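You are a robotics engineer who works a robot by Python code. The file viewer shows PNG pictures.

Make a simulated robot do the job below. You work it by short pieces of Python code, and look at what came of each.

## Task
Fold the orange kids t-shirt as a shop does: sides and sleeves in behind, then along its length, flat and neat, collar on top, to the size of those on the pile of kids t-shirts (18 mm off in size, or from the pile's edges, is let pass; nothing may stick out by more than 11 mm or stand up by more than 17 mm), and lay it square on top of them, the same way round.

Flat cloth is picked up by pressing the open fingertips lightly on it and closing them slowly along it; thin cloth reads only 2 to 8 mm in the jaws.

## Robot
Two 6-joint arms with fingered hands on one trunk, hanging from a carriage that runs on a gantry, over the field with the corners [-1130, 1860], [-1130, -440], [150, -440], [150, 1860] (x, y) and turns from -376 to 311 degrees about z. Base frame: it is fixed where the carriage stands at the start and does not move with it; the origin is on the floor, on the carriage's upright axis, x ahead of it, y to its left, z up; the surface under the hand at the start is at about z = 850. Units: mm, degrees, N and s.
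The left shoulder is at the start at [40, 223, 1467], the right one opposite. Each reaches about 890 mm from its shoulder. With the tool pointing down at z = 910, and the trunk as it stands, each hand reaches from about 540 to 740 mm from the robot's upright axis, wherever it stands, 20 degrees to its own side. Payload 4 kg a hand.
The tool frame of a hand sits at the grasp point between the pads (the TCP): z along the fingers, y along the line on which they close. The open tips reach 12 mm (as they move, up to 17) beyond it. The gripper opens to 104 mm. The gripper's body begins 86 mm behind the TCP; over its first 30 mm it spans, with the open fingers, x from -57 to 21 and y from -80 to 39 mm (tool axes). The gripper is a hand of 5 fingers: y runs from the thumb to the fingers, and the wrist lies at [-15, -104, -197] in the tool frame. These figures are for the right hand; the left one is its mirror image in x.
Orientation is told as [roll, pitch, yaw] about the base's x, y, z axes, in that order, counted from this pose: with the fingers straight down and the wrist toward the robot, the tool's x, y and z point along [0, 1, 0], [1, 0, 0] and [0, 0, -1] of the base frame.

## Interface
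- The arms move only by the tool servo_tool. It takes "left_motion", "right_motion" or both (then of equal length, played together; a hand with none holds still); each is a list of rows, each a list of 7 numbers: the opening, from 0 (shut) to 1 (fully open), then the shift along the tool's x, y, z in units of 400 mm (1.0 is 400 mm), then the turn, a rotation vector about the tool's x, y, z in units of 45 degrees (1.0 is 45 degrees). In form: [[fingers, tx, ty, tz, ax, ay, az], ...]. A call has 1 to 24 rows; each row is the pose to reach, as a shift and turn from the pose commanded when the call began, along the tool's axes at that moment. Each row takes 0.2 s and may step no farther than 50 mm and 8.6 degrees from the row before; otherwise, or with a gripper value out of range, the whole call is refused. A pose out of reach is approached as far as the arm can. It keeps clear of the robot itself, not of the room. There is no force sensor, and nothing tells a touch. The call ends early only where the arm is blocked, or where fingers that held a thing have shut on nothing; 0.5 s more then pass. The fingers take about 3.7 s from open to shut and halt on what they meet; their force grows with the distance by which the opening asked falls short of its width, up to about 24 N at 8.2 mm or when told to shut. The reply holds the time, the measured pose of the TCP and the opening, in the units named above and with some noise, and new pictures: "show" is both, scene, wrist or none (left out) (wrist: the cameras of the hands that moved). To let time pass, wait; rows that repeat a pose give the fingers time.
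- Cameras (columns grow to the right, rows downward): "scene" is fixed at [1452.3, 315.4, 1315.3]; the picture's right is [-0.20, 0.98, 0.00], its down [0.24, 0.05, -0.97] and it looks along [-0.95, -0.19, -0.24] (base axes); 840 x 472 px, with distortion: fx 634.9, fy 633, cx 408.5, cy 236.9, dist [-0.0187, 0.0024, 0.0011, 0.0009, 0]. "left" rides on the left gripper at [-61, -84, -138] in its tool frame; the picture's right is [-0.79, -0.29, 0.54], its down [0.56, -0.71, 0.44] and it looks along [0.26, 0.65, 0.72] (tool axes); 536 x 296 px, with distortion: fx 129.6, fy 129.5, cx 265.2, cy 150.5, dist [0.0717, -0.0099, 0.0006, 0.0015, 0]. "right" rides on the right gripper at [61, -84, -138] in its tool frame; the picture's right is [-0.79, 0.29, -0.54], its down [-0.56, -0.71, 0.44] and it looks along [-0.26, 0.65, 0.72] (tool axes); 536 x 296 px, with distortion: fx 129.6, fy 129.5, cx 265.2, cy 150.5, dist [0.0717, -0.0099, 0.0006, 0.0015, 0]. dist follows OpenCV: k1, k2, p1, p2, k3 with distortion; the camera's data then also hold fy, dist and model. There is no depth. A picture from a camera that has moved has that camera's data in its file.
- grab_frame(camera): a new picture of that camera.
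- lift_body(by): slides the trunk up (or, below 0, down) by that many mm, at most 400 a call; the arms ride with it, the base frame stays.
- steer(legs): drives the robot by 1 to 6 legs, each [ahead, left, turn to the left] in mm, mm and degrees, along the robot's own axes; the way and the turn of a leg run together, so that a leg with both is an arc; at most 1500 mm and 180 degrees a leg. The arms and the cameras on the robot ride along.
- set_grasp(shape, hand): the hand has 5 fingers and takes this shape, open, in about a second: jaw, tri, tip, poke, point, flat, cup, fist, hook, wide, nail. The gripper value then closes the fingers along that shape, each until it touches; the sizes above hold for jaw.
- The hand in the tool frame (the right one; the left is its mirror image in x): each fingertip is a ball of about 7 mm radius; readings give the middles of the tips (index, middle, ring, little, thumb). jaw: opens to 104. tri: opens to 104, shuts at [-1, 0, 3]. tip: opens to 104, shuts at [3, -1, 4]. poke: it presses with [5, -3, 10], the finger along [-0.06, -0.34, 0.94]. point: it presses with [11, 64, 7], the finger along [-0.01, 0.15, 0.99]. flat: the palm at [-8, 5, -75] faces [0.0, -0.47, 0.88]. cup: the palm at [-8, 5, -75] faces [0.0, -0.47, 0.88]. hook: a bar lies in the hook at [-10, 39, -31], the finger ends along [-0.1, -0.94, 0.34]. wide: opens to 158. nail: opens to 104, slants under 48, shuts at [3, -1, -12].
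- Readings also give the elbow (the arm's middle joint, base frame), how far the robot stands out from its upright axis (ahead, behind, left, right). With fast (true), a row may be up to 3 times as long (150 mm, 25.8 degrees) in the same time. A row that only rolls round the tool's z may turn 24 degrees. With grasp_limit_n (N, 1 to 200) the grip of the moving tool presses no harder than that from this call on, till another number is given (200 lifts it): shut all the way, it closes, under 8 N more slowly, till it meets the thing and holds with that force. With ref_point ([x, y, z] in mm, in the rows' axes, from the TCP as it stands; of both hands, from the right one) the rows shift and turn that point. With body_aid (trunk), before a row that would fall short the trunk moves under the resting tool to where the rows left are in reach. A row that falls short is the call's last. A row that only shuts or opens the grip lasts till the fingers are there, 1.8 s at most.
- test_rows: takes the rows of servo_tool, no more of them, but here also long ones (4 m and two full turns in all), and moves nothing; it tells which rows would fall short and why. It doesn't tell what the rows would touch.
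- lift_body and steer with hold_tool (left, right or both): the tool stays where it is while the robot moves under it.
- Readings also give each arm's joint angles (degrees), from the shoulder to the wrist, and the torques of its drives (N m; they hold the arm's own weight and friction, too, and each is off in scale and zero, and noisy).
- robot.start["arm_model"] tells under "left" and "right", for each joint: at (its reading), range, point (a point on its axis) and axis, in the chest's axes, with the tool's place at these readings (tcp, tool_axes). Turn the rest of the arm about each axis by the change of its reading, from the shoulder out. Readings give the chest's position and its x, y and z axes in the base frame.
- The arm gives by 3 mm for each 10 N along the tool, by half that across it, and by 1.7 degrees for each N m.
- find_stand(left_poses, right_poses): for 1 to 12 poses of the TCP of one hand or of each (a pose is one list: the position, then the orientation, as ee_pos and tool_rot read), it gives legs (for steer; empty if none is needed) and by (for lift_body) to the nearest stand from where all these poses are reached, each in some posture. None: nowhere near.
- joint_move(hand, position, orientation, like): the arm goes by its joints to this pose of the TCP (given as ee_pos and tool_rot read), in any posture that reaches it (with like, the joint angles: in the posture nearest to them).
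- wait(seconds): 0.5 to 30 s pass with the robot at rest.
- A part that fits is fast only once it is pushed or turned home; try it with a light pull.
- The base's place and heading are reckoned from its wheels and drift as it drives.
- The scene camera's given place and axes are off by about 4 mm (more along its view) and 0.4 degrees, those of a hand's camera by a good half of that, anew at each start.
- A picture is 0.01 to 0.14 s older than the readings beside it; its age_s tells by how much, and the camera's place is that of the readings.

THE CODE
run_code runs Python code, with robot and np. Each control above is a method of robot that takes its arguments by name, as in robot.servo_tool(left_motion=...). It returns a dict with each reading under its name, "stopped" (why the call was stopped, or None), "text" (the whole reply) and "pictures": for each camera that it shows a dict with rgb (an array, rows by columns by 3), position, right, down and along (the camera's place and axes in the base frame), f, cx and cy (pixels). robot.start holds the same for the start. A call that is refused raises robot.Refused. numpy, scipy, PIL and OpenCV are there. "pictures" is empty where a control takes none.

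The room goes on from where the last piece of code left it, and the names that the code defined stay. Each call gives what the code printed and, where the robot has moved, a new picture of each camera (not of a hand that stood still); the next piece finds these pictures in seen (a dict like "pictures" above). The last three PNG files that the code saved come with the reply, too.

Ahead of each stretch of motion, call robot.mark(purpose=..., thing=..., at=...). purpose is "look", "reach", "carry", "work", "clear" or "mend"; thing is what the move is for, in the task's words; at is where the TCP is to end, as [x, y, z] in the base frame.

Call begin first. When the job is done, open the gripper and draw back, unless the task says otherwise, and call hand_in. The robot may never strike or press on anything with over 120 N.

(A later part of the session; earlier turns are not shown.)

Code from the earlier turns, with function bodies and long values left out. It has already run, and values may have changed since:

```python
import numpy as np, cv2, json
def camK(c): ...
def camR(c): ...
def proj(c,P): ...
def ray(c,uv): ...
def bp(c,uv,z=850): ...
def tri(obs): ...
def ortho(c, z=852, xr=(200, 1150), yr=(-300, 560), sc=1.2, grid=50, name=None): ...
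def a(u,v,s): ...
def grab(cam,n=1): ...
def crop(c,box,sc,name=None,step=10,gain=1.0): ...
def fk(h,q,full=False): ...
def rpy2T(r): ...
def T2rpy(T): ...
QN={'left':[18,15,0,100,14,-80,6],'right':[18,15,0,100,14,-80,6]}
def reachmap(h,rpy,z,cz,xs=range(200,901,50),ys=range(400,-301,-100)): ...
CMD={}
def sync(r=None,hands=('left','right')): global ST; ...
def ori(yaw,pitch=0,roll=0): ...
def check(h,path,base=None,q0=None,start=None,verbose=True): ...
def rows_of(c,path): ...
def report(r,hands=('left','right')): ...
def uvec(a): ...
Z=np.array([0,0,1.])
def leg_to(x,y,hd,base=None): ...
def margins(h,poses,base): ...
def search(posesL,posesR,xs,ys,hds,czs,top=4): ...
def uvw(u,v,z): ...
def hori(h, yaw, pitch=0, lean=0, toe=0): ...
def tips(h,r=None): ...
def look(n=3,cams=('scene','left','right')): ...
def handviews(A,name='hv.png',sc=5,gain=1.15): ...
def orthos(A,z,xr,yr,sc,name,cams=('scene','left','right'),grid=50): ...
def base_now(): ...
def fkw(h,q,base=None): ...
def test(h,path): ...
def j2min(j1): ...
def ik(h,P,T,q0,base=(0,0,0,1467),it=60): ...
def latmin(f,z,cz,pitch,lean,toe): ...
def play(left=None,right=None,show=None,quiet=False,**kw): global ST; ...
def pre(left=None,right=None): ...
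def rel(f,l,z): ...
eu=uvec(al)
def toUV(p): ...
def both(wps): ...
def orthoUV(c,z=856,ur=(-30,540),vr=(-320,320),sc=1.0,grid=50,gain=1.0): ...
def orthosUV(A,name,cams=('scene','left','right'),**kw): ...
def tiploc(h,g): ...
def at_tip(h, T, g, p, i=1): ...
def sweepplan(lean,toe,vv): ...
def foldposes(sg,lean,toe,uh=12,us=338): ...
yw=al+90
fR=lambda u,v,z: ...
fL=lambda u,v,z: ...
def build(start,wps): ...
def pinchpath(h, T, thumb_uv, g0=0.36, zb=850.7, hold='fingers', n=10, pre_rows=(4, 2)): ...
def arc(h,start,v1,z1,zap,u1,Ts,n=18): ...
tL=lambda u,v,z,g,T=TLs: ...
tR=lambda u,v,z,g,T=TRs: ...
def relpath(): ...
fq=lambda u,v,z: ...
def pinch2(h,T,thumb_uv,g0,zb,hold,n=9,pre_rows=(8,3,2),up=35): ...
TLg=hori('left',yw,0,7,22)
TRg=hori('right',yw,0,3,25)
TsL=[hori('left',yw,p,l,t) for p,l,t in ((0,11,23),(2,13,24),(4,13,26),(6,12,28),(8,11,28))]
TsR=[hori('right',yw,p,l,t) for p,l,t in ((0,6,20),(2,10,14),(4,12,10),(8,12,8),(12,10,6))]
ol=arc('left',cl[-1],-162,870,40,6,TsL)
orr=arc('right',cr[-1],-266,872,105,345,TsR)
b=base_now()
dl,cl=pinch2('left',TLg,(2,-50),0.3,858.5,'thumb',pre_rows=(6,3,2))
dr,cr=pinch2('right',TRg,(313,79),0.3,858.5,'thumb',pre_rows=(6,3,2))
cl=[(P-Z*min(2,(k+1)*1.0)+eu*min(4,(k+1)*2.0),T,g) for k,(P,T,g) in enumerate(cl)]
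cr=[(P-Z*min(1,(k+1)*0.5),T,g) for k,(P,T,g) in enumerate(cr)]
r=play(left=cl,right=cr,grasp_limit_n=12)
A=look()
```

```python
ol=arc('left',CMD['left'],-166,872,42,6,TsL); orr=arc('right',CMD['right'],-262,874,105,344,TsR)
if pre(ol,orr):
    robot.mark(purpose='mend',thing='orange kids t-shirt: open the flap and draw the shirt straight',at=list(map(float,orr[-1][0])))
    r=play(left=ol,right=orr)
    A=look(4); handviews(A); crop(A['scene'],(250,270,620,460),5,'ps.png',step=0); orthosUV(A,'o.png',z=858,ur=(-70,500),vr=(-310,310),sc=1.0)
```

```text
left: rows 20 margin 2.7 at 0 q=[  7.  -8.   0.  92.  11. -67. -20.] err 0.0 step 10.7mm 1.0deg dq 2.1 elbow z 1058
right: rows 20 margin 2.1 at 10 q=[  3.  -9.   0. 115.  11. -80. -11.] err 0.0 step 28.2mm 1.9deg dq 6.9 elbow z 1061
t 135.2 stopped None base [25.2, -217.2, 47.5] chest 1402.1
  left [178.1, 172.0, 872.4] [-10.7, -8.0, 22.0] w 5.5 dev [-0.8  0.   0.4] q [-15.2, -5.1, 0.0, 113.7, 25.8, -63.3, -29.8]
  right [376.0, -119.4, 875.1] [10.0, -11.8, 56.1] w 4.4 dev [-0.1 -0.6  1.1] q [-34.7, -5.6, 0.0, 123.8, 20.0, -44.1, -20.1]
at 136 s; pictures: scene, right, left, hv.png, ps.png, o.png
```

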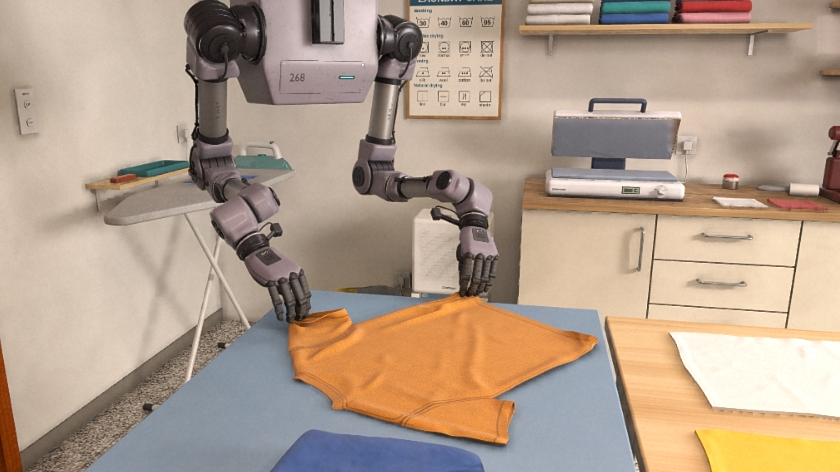

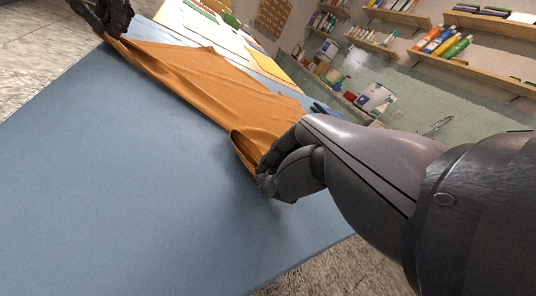

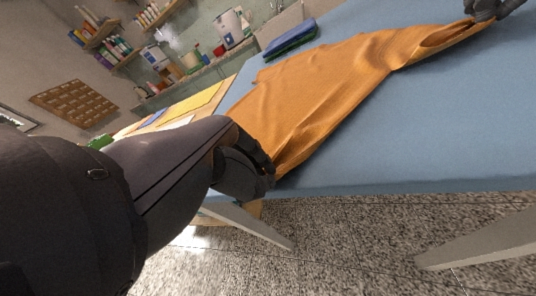

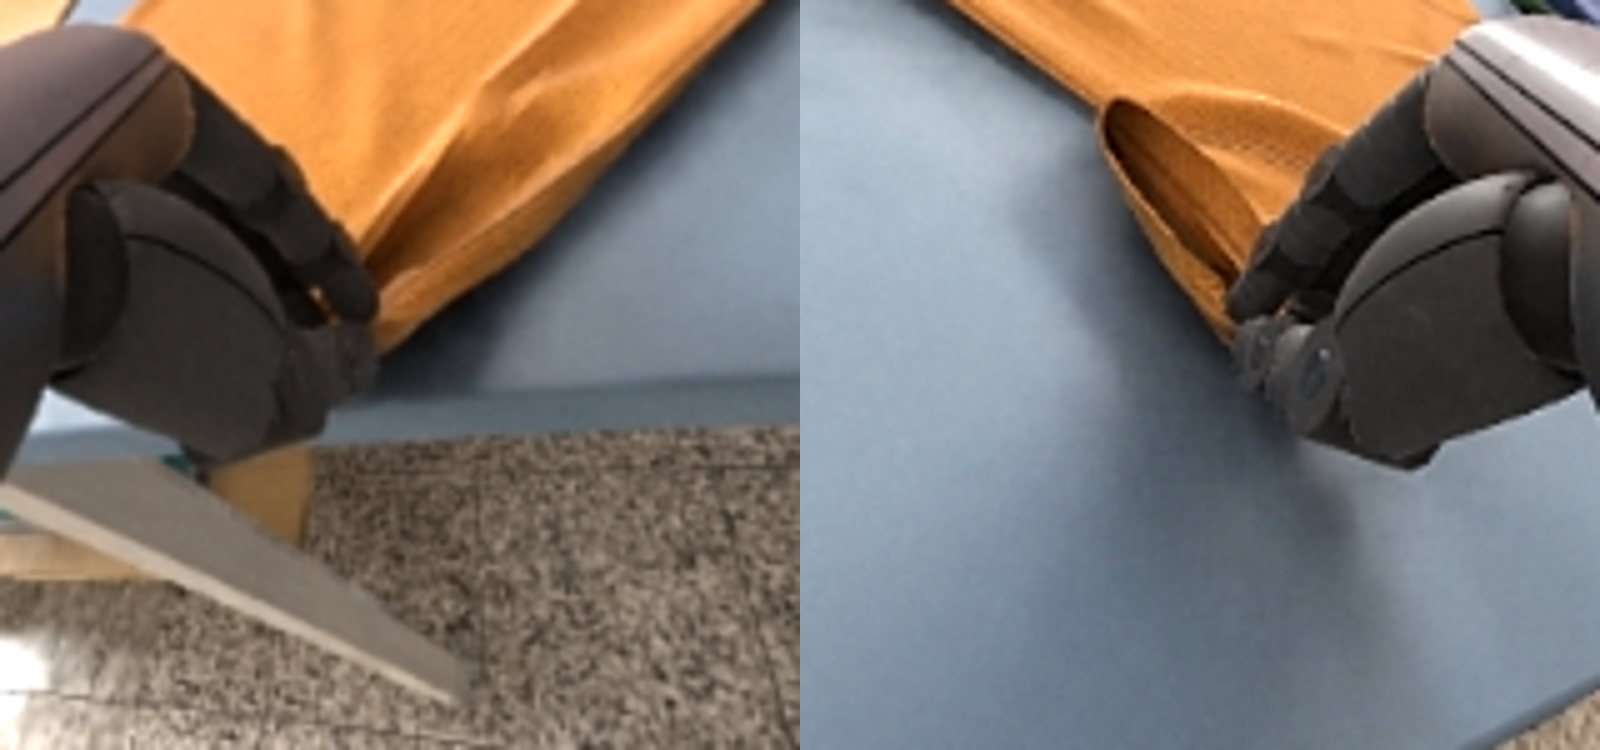

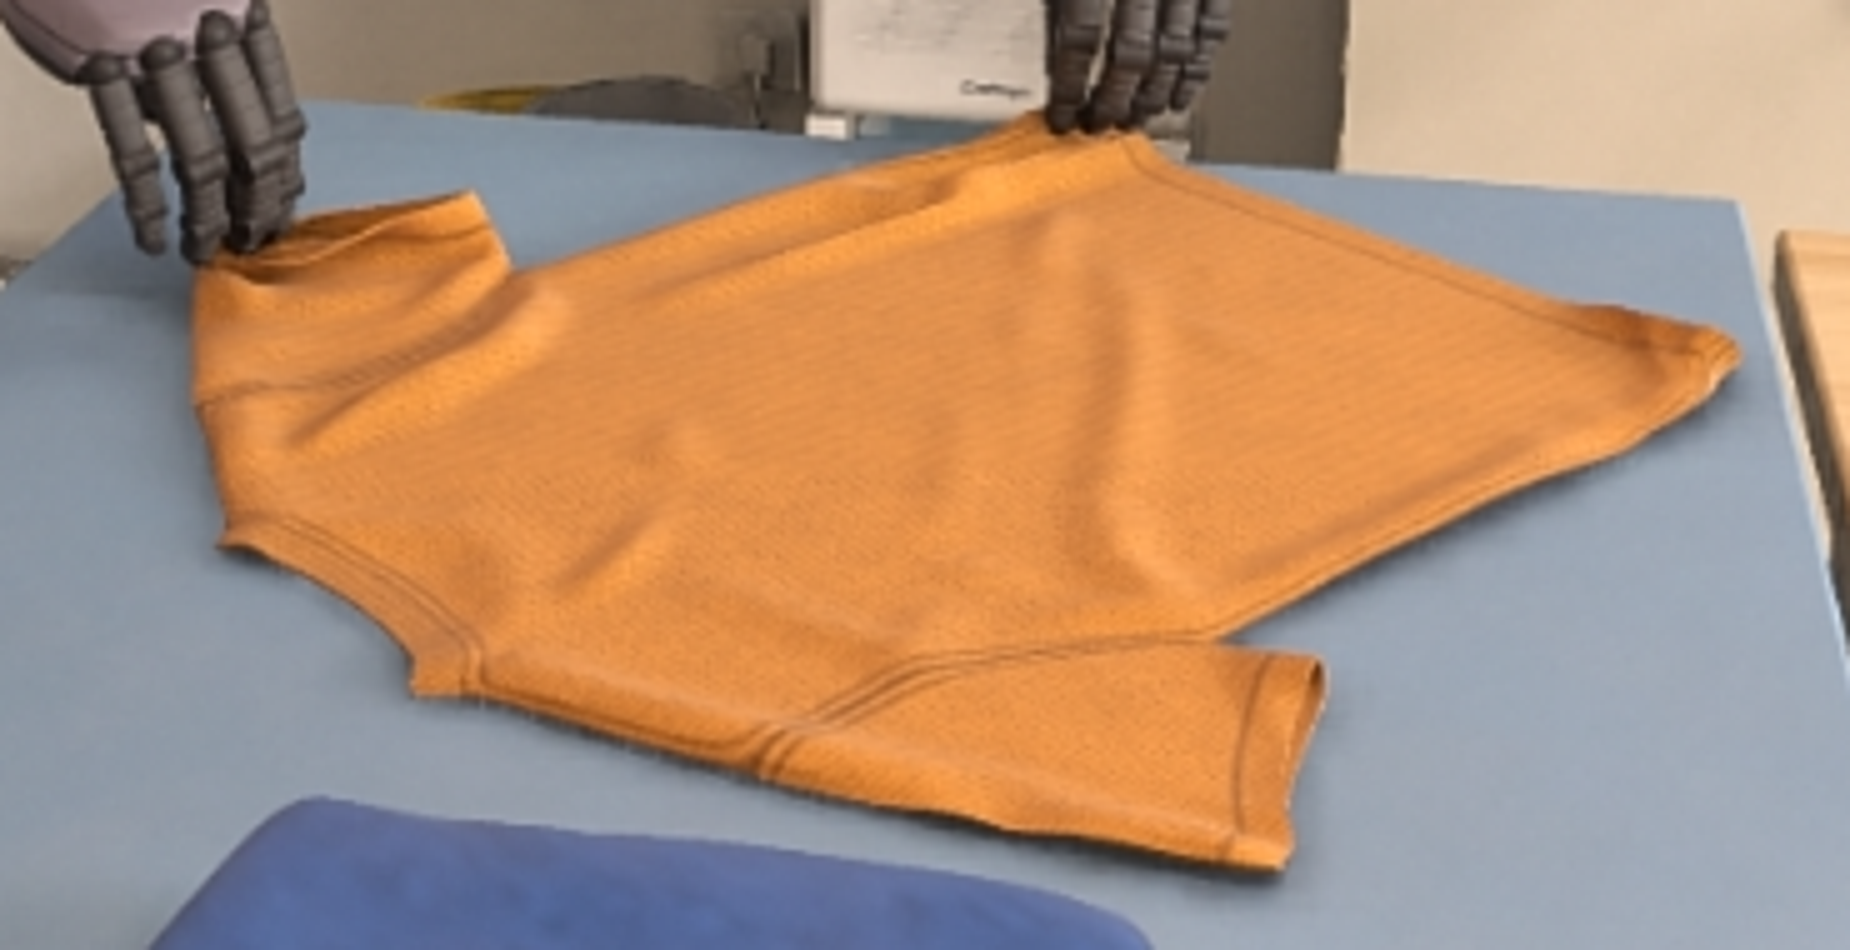

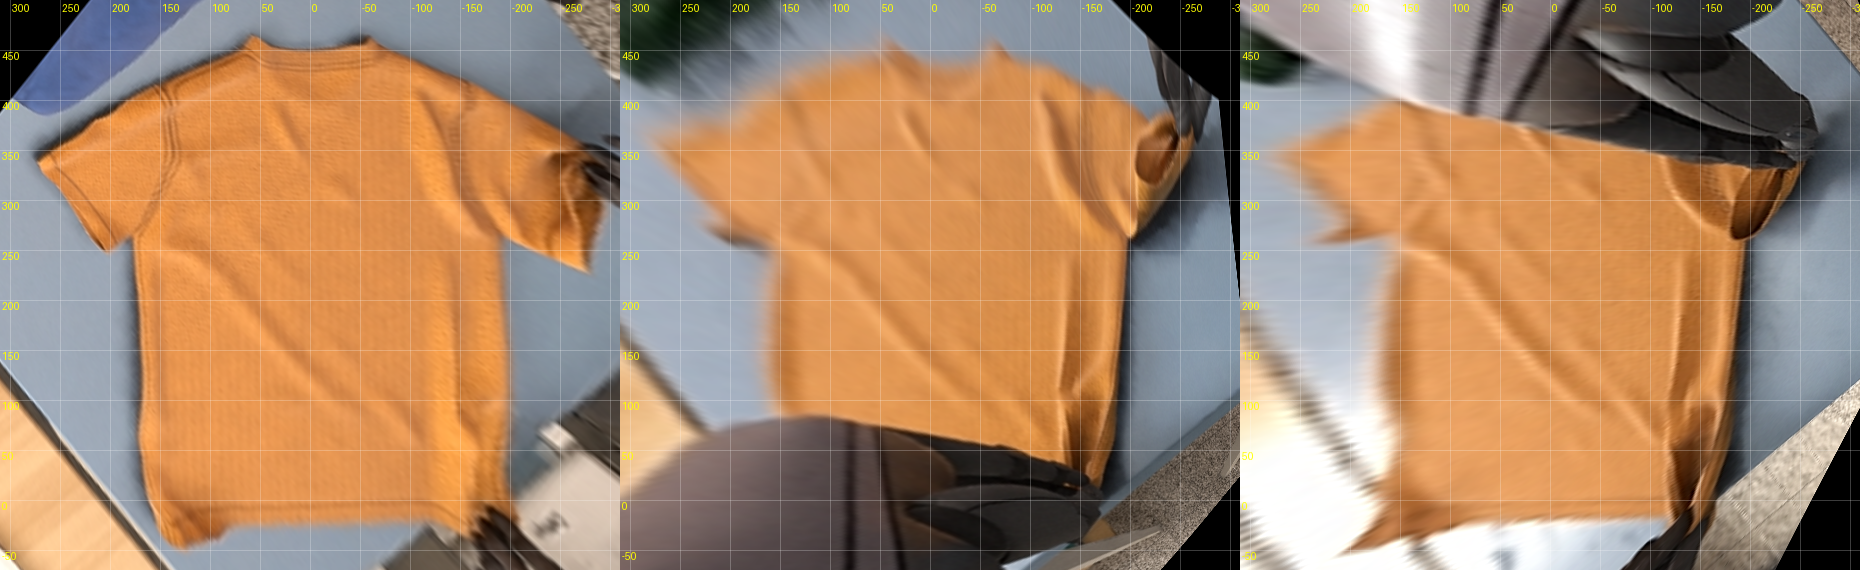

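```python
TsL=[hori('left',yw,p,l,t) for p,l,t in ((6,12,28),(2,13,26),(-3,13,24),(-9,13,22),(-14,12,22))]
TsR=[hori('right',yw,p,l,t) for p,l,t in ((9,12,8),(3,13,8),(-4,12,6),(-12,10,2),(-18,7,-4))]
fl=arc('left',CMD['left'],-58,876,42,6,TsL); fr=arc('right',CMD['right'],48,878,122,342,TsR)
if pre(fl,fr):
    robot.mark(purpose='work',thing='orange kids t-shirt: fold the near side and sleeve in',at=list(map(float,fr[-1][0])))
    r=play(left=fl,right=fr)
    A=look(4); handviews(A); crop(A['scene'],(250,270,620,460),5,'ps.png',step=0); orthosUV(A,'o.png',z=860,ur=(-70,500),vr=(-310,310),sc=1.0)
```

```text
left: rows 20 margin 2.9 at 19 q=[ 13.  -8.   0.  87.   9. -81. -13.] err 0.0 step 10.2mm 1.6deg dq 3.3 elbow z 1059
right: rows 20 margin 2.8 at 12 q=[ 12.  -8.   0. 109.   5. -91.  -2.] err 0.0 step 29.8mm 2.3deg dq 10.5 elbow z 1059
t 140.3 stopped None base [25.2, -217.2, 47.5] chest 1402.1
  left [247.3, 254.7, 876.6] [-12.0, 14.0, 28.2] w 5.2 dev [-1.  -0.   0.6] q [13.3, -8.1, 0.0, 87.0, 8.7, -81.2, -13.3]
  right [573.7, 119.8, 878.7] [7.2, 17.9, 46.1] w 4.4 dev [-0.1 -0.1  0.7] q [36.0, -7.4, 0.0, 51.2, -2.0, -67.6, 8.4]
at 140 s; pictures: scene, right, left, hv.png, ps.png, o.png
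```

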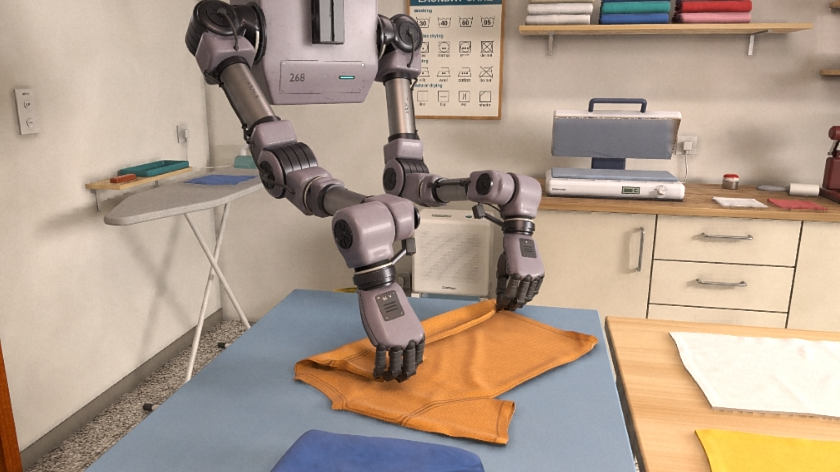

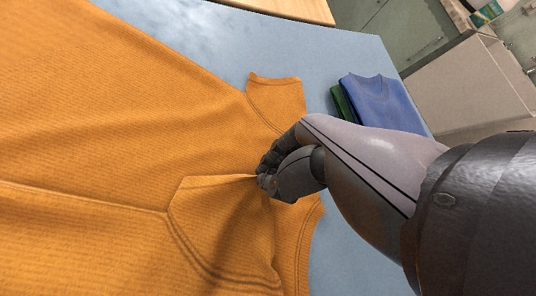

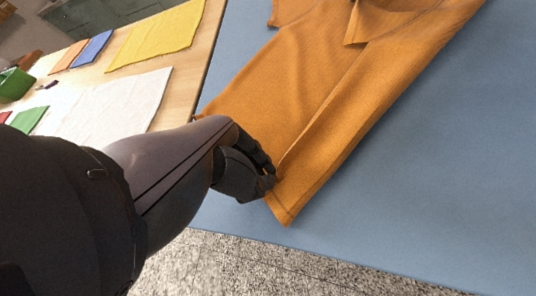

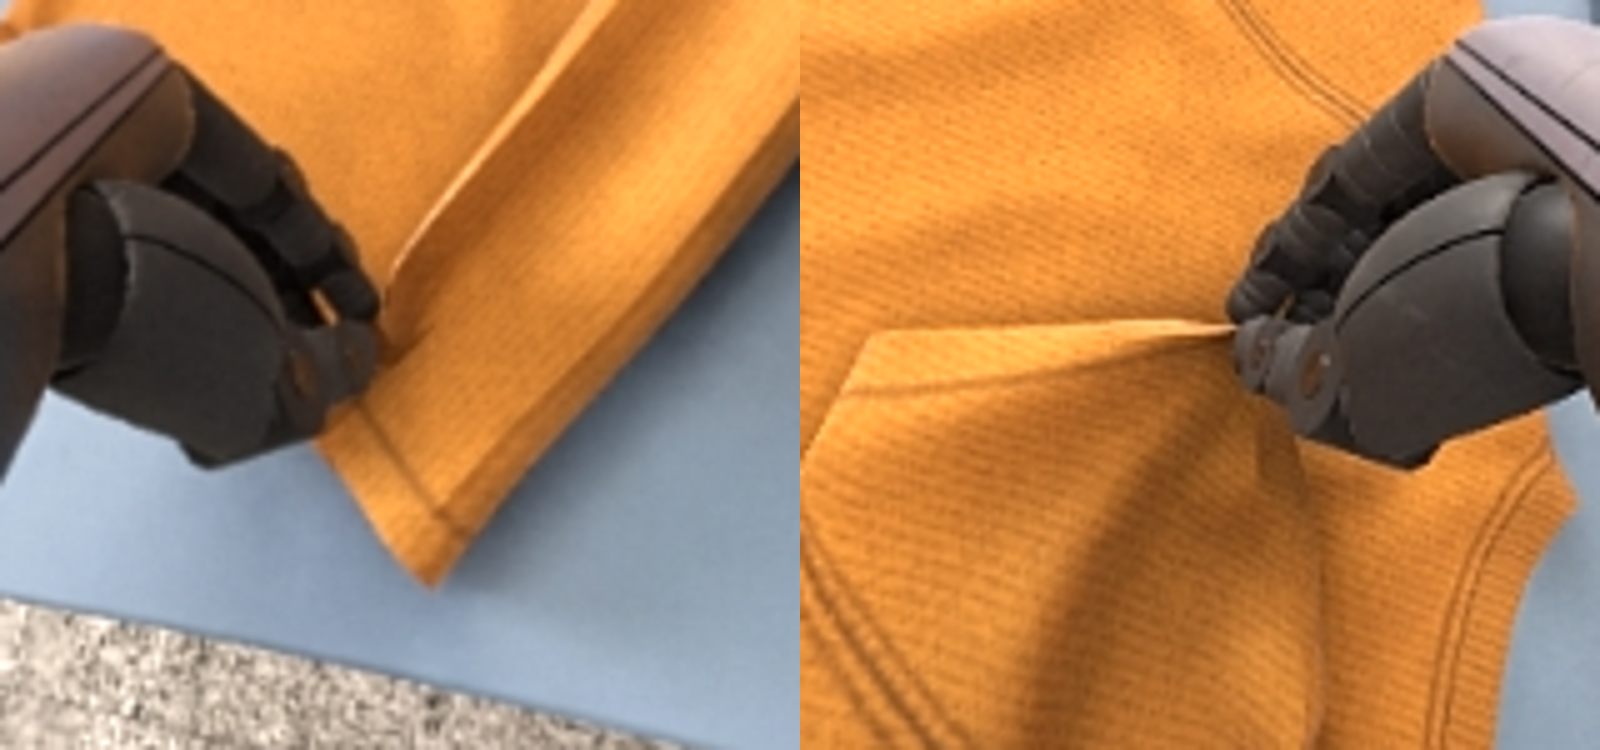

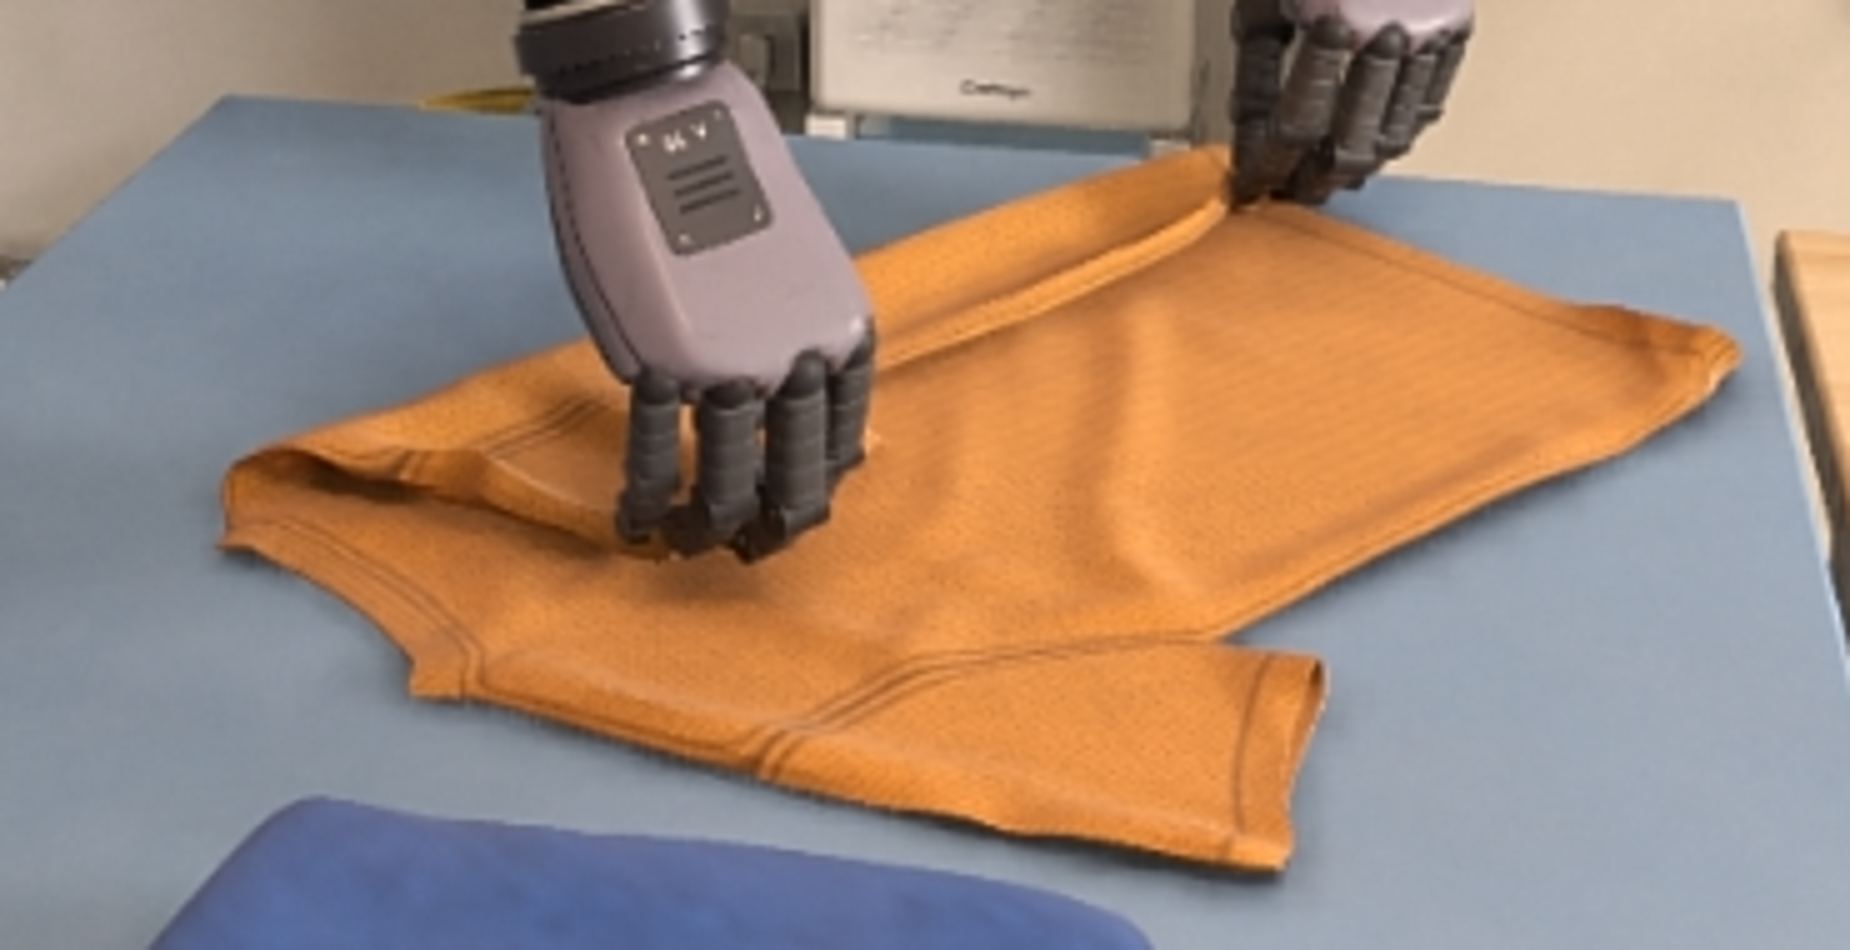

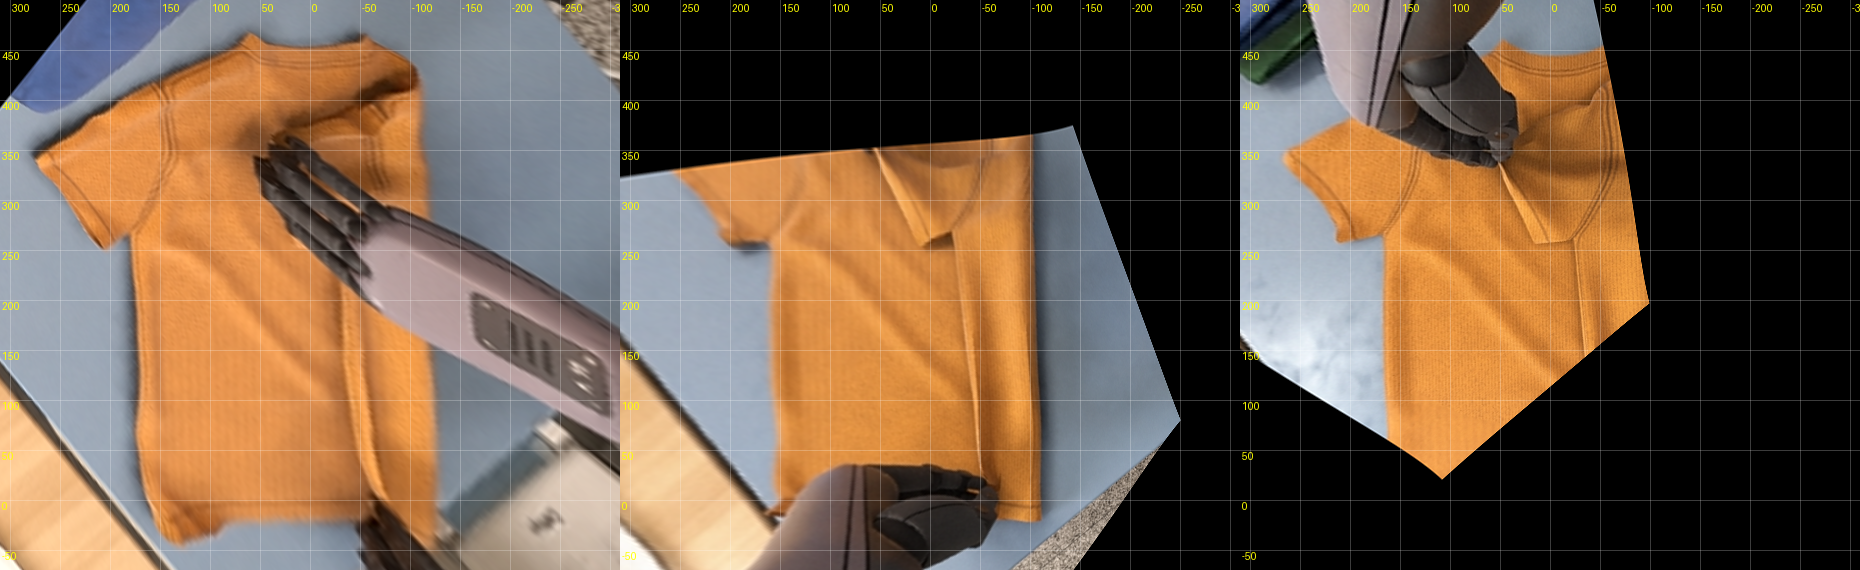

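```python
robot.mark(purpose='clear',thing='orange kids t-shirt, near flap',at=list(map(float,uvw(362,110,950))))
pl=build(CMD['left'],[(5,uvw(7,-52,880),CMD['left'][1],0.28),(2,uvw(6,-48,900),CMD['left'][1],0.34),(6,uvw(-12,15,945),hori('left',yw,-2,6,14),0.36)])
pr=build(CMD['right'],[(5,uvw(342,54,883),CMD['right'][1],0.28),(2,uvw(343,58,903),CMD['right'][1],0.34),(6,uvw(355,105,950),hori('right',yw,-2,4,18),0.36)])
if pre(pl,pr):
    r=play(left=pl,right=pr)
    robot.mark(purpose='reach',thing='orange kids t-shirt, far hem corner and cuff',at=list(map(float,uvw(335,245,862))))
    b=base_now(); tgt=uvw(153,-432,0)
    r=robot.steer(legs=[leg_to(tgt[0],tgt[1],49)]); sync(r); report(r); print(base_now(),toUV(base_now()[:2]+(0,)))
    A=look(5); handviews(A); crop(A['scene'],(250,270,620,460),5,'ps.png',step=0); orthosUV(A,'o.png',z=857,ur=(-70,500),vr=(-140,310),sc=1.35,grid=25)
```

```text
left: rows 13 margin 2.5 at 7 q=[ 15.  -9.   0.  90.   7. -84. -12.] err 0.0 step 16.5mm 2.5deg dq 2.2 elbow z 1078
right: rows 13 margin 10.7 at 0 q=[ 36.  -7.   0.  50.  -2. -67.   9.] err 0.0 step 13.7mm 4.6deg dq 4.9 elbow z 1145
t 143.5 stopped None base [25.2, -217.2, 47.5] chest 1402.1
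  left [280.9, 321.9, 946.0] [-5.9, 2.2, 35.8] w 36.3 dev [-0.5 -0.3  1. ] q [17.8, -8.1, 0.0, 90.8, 3.6, -75.2, -9.2]
  right [620.9, 155.2, 950.8] [4.2, 2.1, 67.9] w 36.3 dev [ 0.5 -0.   0.8] q [39.0, -4.0, 0.0, 58.7, 11.9, -65.9, -19.2]
t 144.9 stopped None base [119.6, -126.4, 49.1] chest 1402.1
  left [355.9, 417.7, 946.1] [-6.1, 1.9, 37.5] w 36.3 dev [0. 0. 0.] q [17.6, -7.9, 0.0, 90.9, 4.0, -75.1, -9.2]
  right [699.8, 260.9, 951.0] [4.0, 2.2, 69.7] w 36.3 dev [0. 0. 0.] q [38.8, -4.1, 0.0, 59.0, 11.6, -66.0, -19.2]
(119.3, -127.8, 49.10351305100446, 1402.1) [ 153.0435158  -433.95070258    0.        ]
at 145 s; pictures: scene, right, left, hv.png, ps.png, o.png
```

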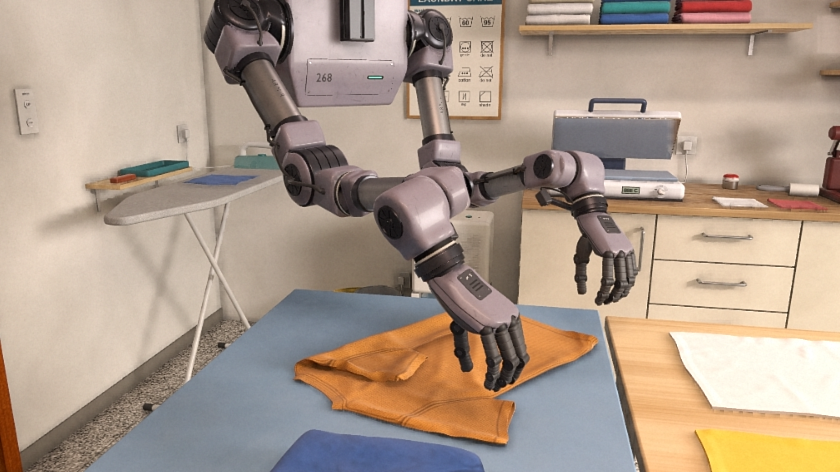

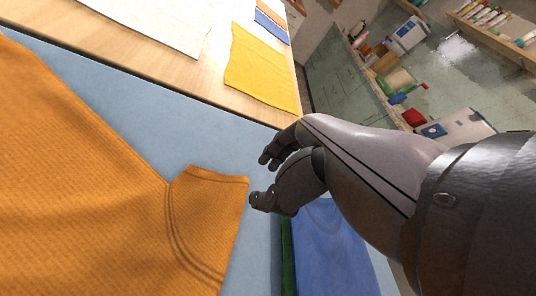

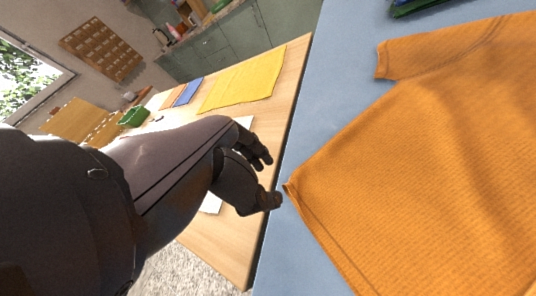

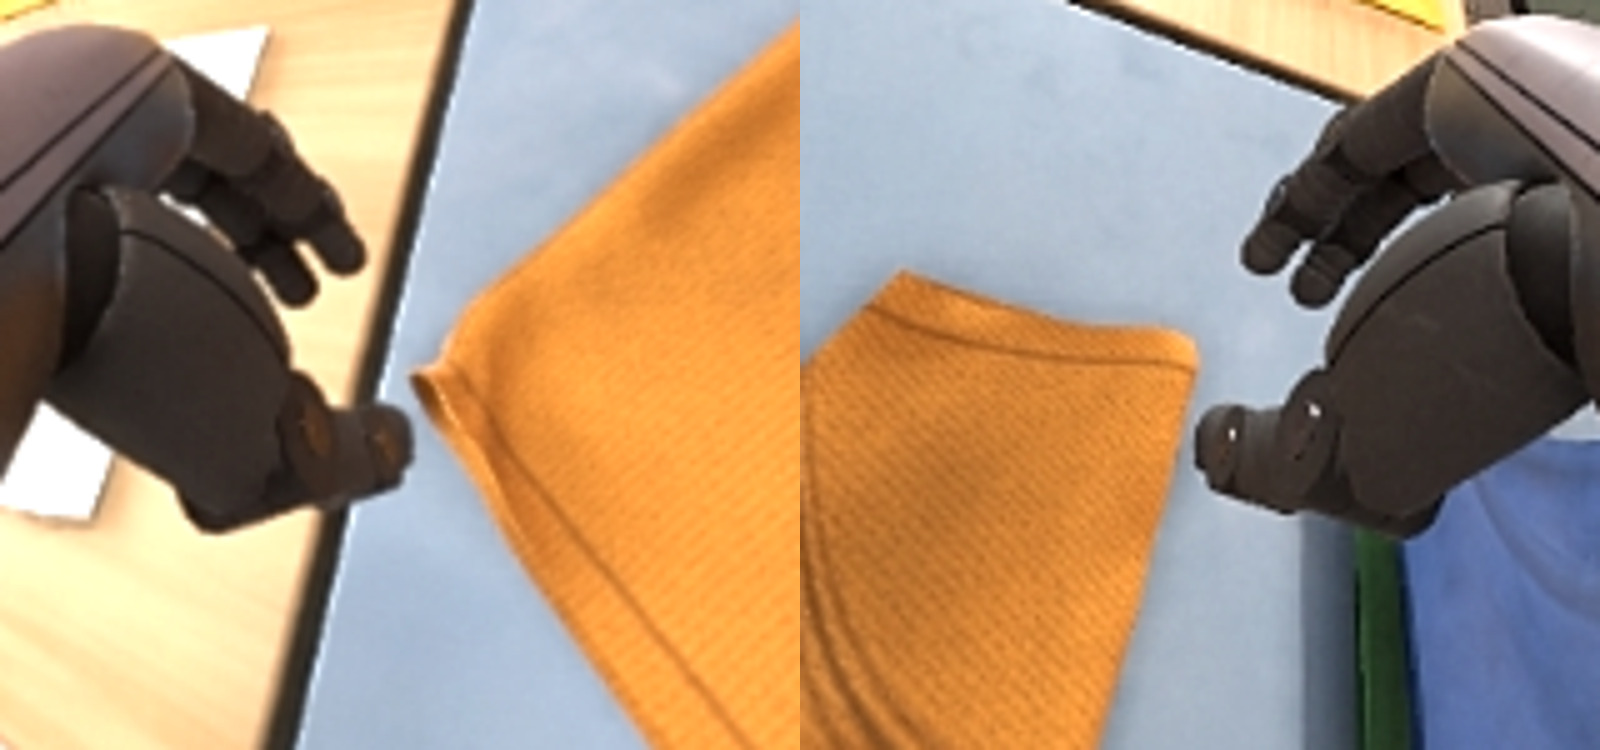

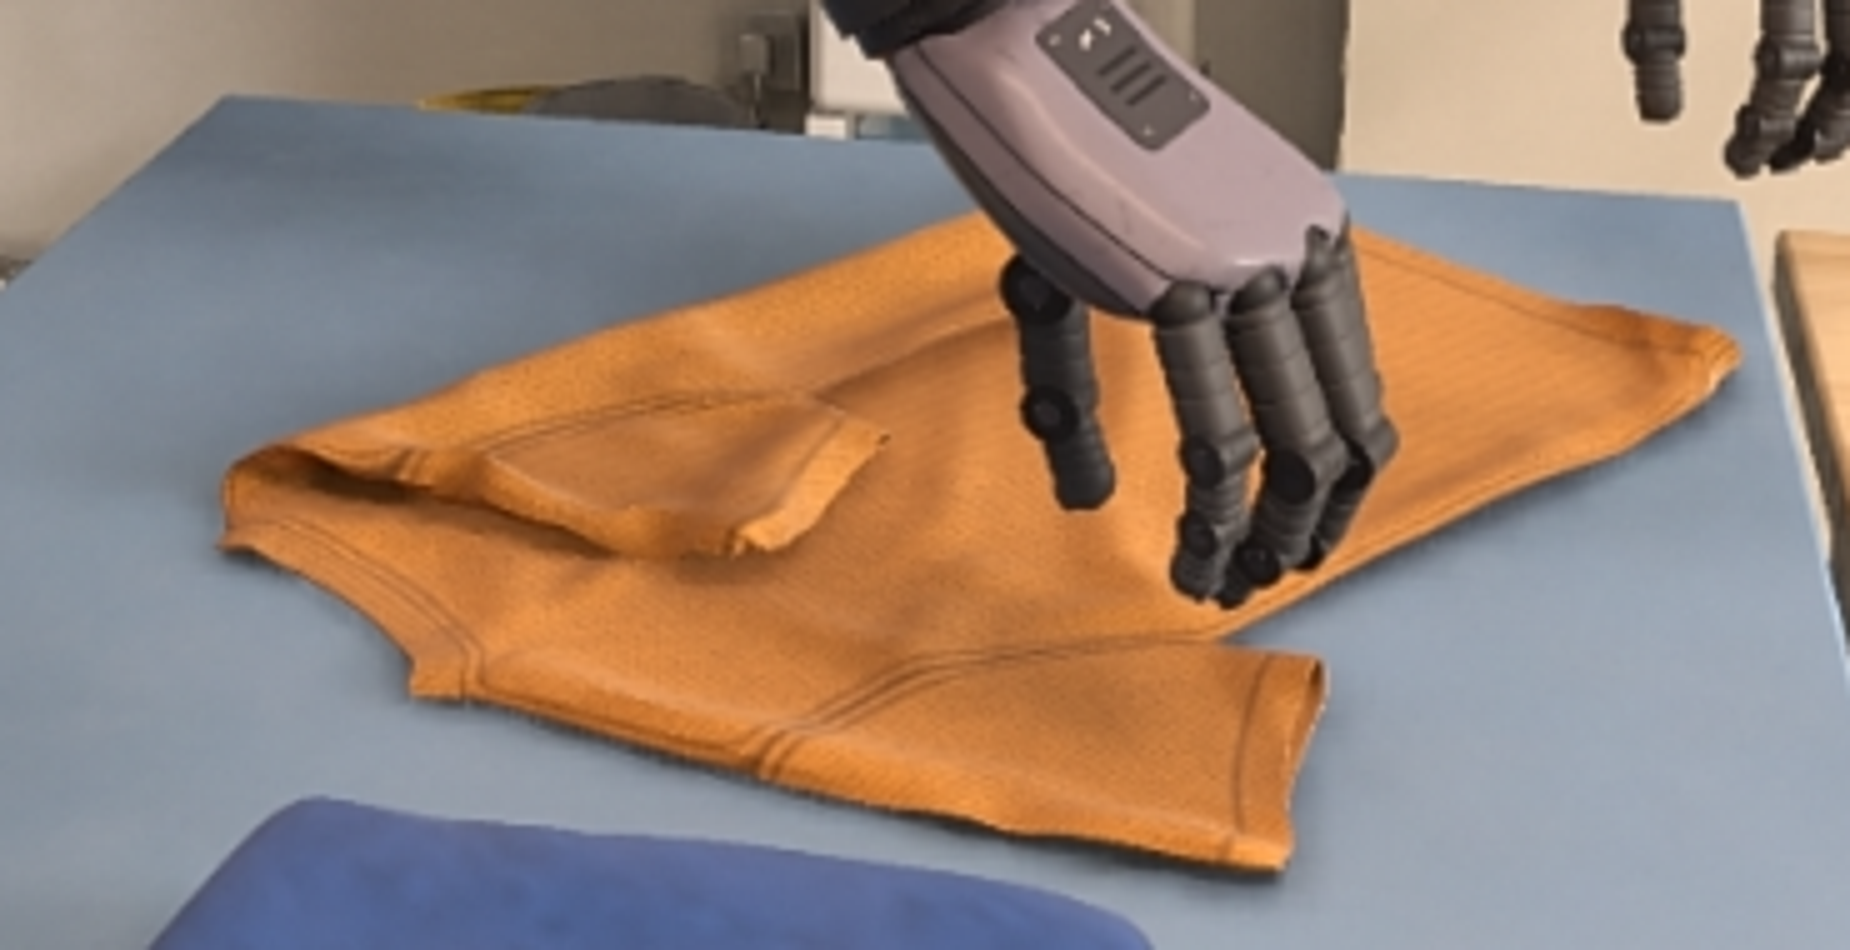

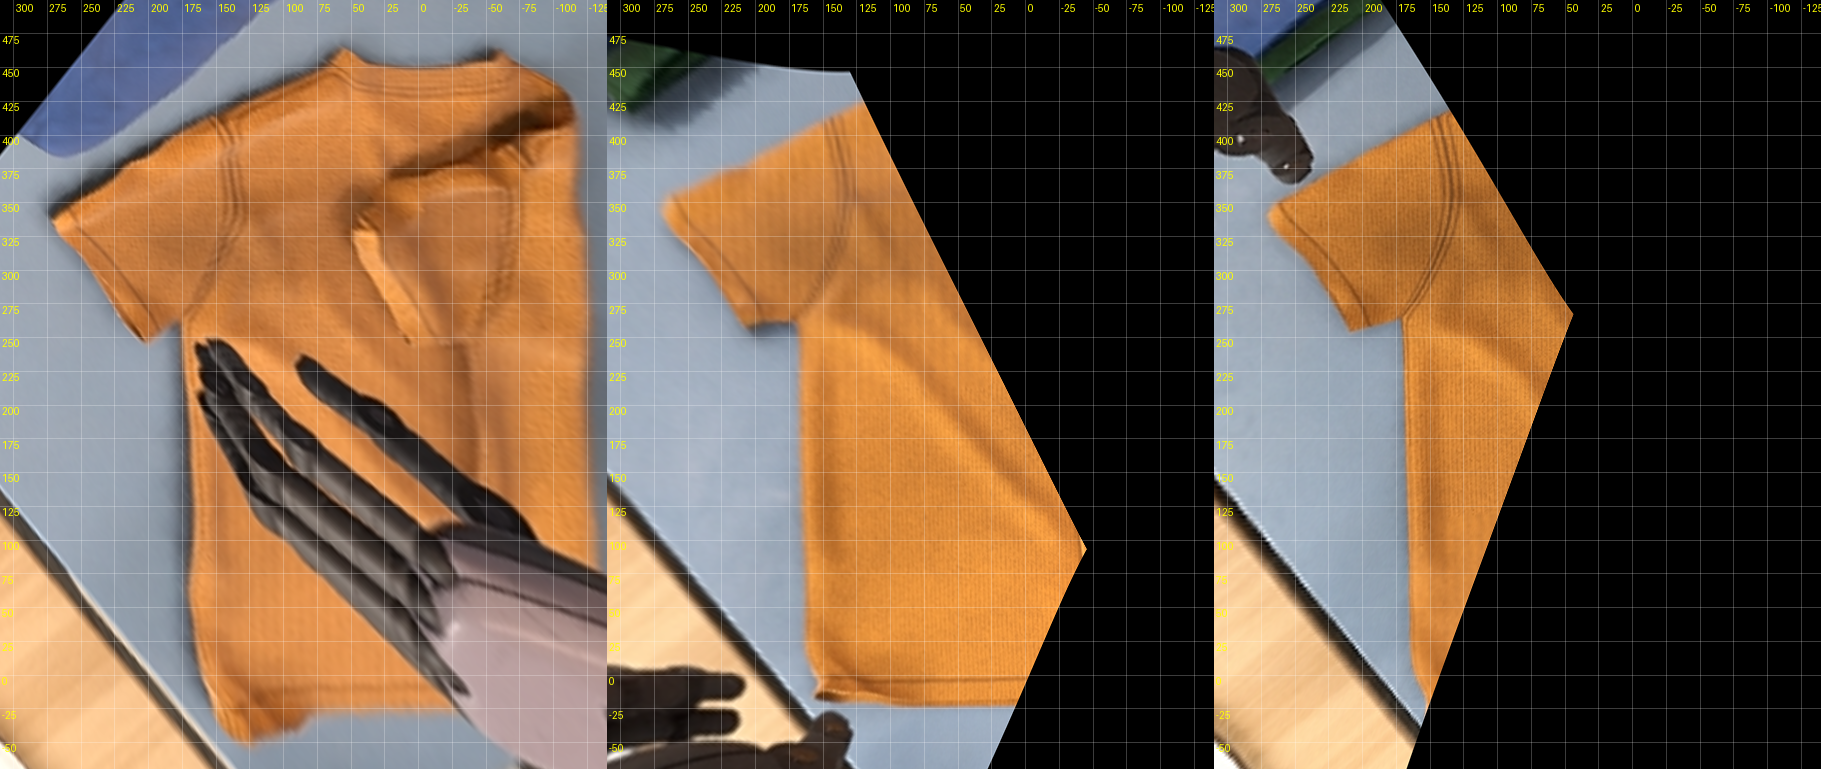

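```python
TLg=hori('left',yw,-1.5,6,18); TRg=hori('right',yw,-2.5,3,22)
dl,cl=pinch2('left',TLg,(8,133),0.36,850.0,'thumb',n=10,pre_rows=(3,3,2)); dr,cr=pinch2('right',TRg,(338,230),0.36,850.0,'thumb',n=10,pre_rows=(3,3,2))
print(toUV(cl[-1][0]),toUV(cr[-1][0]))
for h,p in (('left',dl[-1]),('right',dr[-1])): print((p[0]+tiploc(h,0.36)@p[1].T)[:,2].round(1)-7)
TsL=[hori('left',yw,p,l,t) for p,l,t in ((0,8,19),(4,10,20),(10,11,19),(16,11,17),(22,10,15))]
TsR=[hori('right',yw,p,l,t) for p,l,t in ((0,5,17),(4,8,12),(10,11,8),(18,12,3),(25,11,-3))]
fl=arc('left',cl[-1],17,879,45,10,TsL); fr=arc('right',cr[-1],-58,893,118,338,TsR)
if pre(dl+cl+fl,dr+cr+fr):
    r=play(left=dl+cl,right=dr+cr,grasp_limit_n=12)
    for h in ('left','right'): print(r[h+'_fingertips'],'\n',tips(h)[:,2].round(1))
    A=look(); handviews(A); crop(A['scene'],(250,270,620,460),5,'ps.png',step=0)
```

```text
[ 10.5547281  141.84667724 862.30786278] [334.6804675  238.62255778 862.23016796]
[851.4 850.  851.3 861.7 853.1]
[850.5 850.  852.3 863.8 853.5]
left: rows 40 margin 2.6 at 1 q=[ 20. -10.   0.  81.   5. -68. -13.] err 0.0 step 25.3mm 1.8deg dq 5.8 elbow z 1059
right: rows 40 margin -3.3 at 39 q=[-29. -13.   0. 117.  16. -28. -20.] err 1673.8 step 27.6mm 2.4deg dq 145.3 elbow z 1062
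right hand would fall short row 5, 6, 22, 23, 24 (row 5: the arm is stretched; short by 8.0 mm and 0.0 degrees; the last pose is in reach with the trunk moved by 50.0 mm; with body_aid the robot looks for a place from which the rows are in reach)
at 145 s; pictures: scene
```

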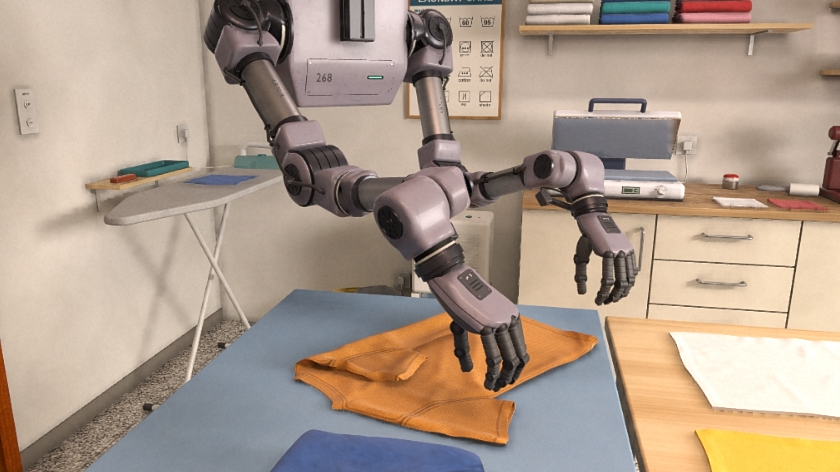

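```python
TLg=hori('left',yw,-1,5,20); TRg=hori('right',yw,-1,3,16)
def farplan():
    dl,cl=pinch2('left',TLg,(8,133),0.36,850.0,'thumb',n=10,pre_rows=(3,3,2)); dr,cr=pinch2('right',TRg,(337,230),0.36,850.0,'thumb',n=10,pre_rows=(3,3,2))
    TsL=[hori('left',yw,p,l,t) for p,l,t in ((0,8,20),(4,11,21),(10,12,20),(16,12,19),(22,11,18))]
    TsR=[hori('right',yw,p,l,t) for p,l,t in ((0,5,14),(4,8,12),(10,12,10),(18,13,8),(25,12,7))]
    fl=arc('left',cl[-1],17,879,45,10,TsL); fr=arc('right',cr[-1],-58,893,118,338,TsR)
    return dl,cl,fl,dr,cr,fr
dl,cl,fl,dr,cr,fr=farplan()
b=base_now()
for fw,dz in ((0,-35),(30,0),(38,0)):
    p=np.array([b[0],b[1],0])+fw*uvec(b[2]); bb=(p[0],p[1],b[2],b[3]+dz); print(fw,dz,bb)
    check('left',(dl+cl+fl)[3:],bb); check('right',(dr+cr+fr)[3:],bb); print(ik('right',dr[-1][0],dr[-1][1],QN['right'],bb)[0].round())
```

```text
0 -35 (np.float64(119.3), np.float64(-127.8), 49.10351305100446, 1367.1)
left: rows 37 margin 2.3 at 13 q=[ 18.  -9.   0.  81.   6. -66. -18.] err 0.0 step 10.7mm 1.6deg dq 3.4 elbow z 1024
right: rows 37 margin 3.7 at 26 q=[ 13.  -7.   0. 110.  10. -81.  -8.] err 0.0 step 27.6mm 2.1deg dq 7.5 elbow z 1025
[ 43.  -6.   0.  40.   8. -49. -16.]
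30 0 (np.float64(138.94083403565358), np.float64(-105.12319161822124), 49.10351305100446, 1402.1)
left: rows 37 margin 0.9 at 0 q=[ 16. -10.   0.  82.   6. -65. -18.] err 0.0 step 10.7mm 1.6deg dq 3.4 elbow z 1059
right: rows 37 margin 3.2 at 24 q=[ 13.  -8.   0. 102.   8. -76. -11.] err 0.0 step 27.6mm 2.1deg dq 7.4 elbow z 1059
[ 37.  -6.   0.  45.   8. -48. -17.]
38 0 (np.float64(144.17838977849453), np.float64(-99.07604271641357), 49.10351305100446, 1402.1)
left: rows 37 margin 0.5 at 0 q=[ 14. -11.   0.  84.   5. -66. -19.] err 0.0 step 10.7mm 1.6deg dq 3.5 elbow z 1059
right: rows 37 margin 3.0 at 24 q=[ 12.  -8.   0. 103.   8. -77. -11.] err 0.0 step 27.6mm 2.1deg dq 7.5 elbow z 1060
[ 35.  -6.   0.  49.   7. -49. -17.]
at 145 s; pictures: none, as the robot has not moved
```

```python
r=robot.lift_body(by=-35); sync(r); report(r)
dl,cl,fl,dr,cr,fr=farplan()
if pre(dl+cl+fl,dr+cr+fr):
    r=play(left=dl+cl,right=dr+cr,grasp_limit_n=12)
    for h in ('left','right'): print(r[h+'_fingertips'],'\n',tips(h)[:,2].round(1))
    A=look(); handviews(A); crop(A['scene'],(250,270,620,460),5,'ps.png',step=0)
```

```text
t 146.0 stopped None base [119.9, -125.9, 49.1] chest 1366.9
  left [355.9, 417.9, 911.8] [-6.1, 1.9, 37.5] w 36.3 dev [0. 0. 0.] q [17.6, -7.9, 0.0, 91.1, 4.0, -75.2, -9.1]
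  right [700.5, 261.0, 916.1] [4.0, 2.2, 69.7] w 36.3 dev [0. 0. 0.] q [38.9, -4.1, 0.0, 59.0, 11.7, -66.1, -19.2]
left: rows 40 margin 2.1 at 1 q=[ 21. -10.   0.  85.   4. -72. -14.] err 0.0 step 18.0mm 2.6deg dq 3.5 elbow z 1024
right: rows 40 margin 3.7 at 29 q=[ 13.  -7.   0. 110.  10. -81.  -8.] err 0.0 step 27.6mm 2.1deg dq 7.5 elbow z 1024
t 150.9 stopped None base [119.9, -126.0, 49.1] chest 1366.8
  left [380.5, 404.7, 861.6] [-5.0, 1.1, 30.1] w 2.2 dev [ 0.1  0.1 -0.3] q [18.1, -9.4, 0.0, 81.2, 6.2, -66.5, -17.8]
  right [690.8, 271.6, 862.0] [3.0, 1.1, 66.0] w 4.4 dev [-0.1  0.7  0.4] q [38.5, -6.0, 0.0, 48.7, 7.7, -53.3, -16.3]
[[-6.6, 7.2, 4.0], [10.2, 6.1, 1.8], [25.6, 3.5, 0.8], [44.3, 5.1, -12.2], [0.1, 0.1, -0.4]] 
 [858.1 858.8 858.5 869.8 862. ]
[[6.4, 9.7, 4.1], [-10.4, 9.0, 2.6], [-25.7, 4.9, -0.2], [-44.1, 6.3, -11.6], [-0.5, -1.6, 1.5]] 
 [858.1 858.7 860.8 871.2 860.5]
at 151 s; pictures: scene, right, left, hv.png, ps.png
```

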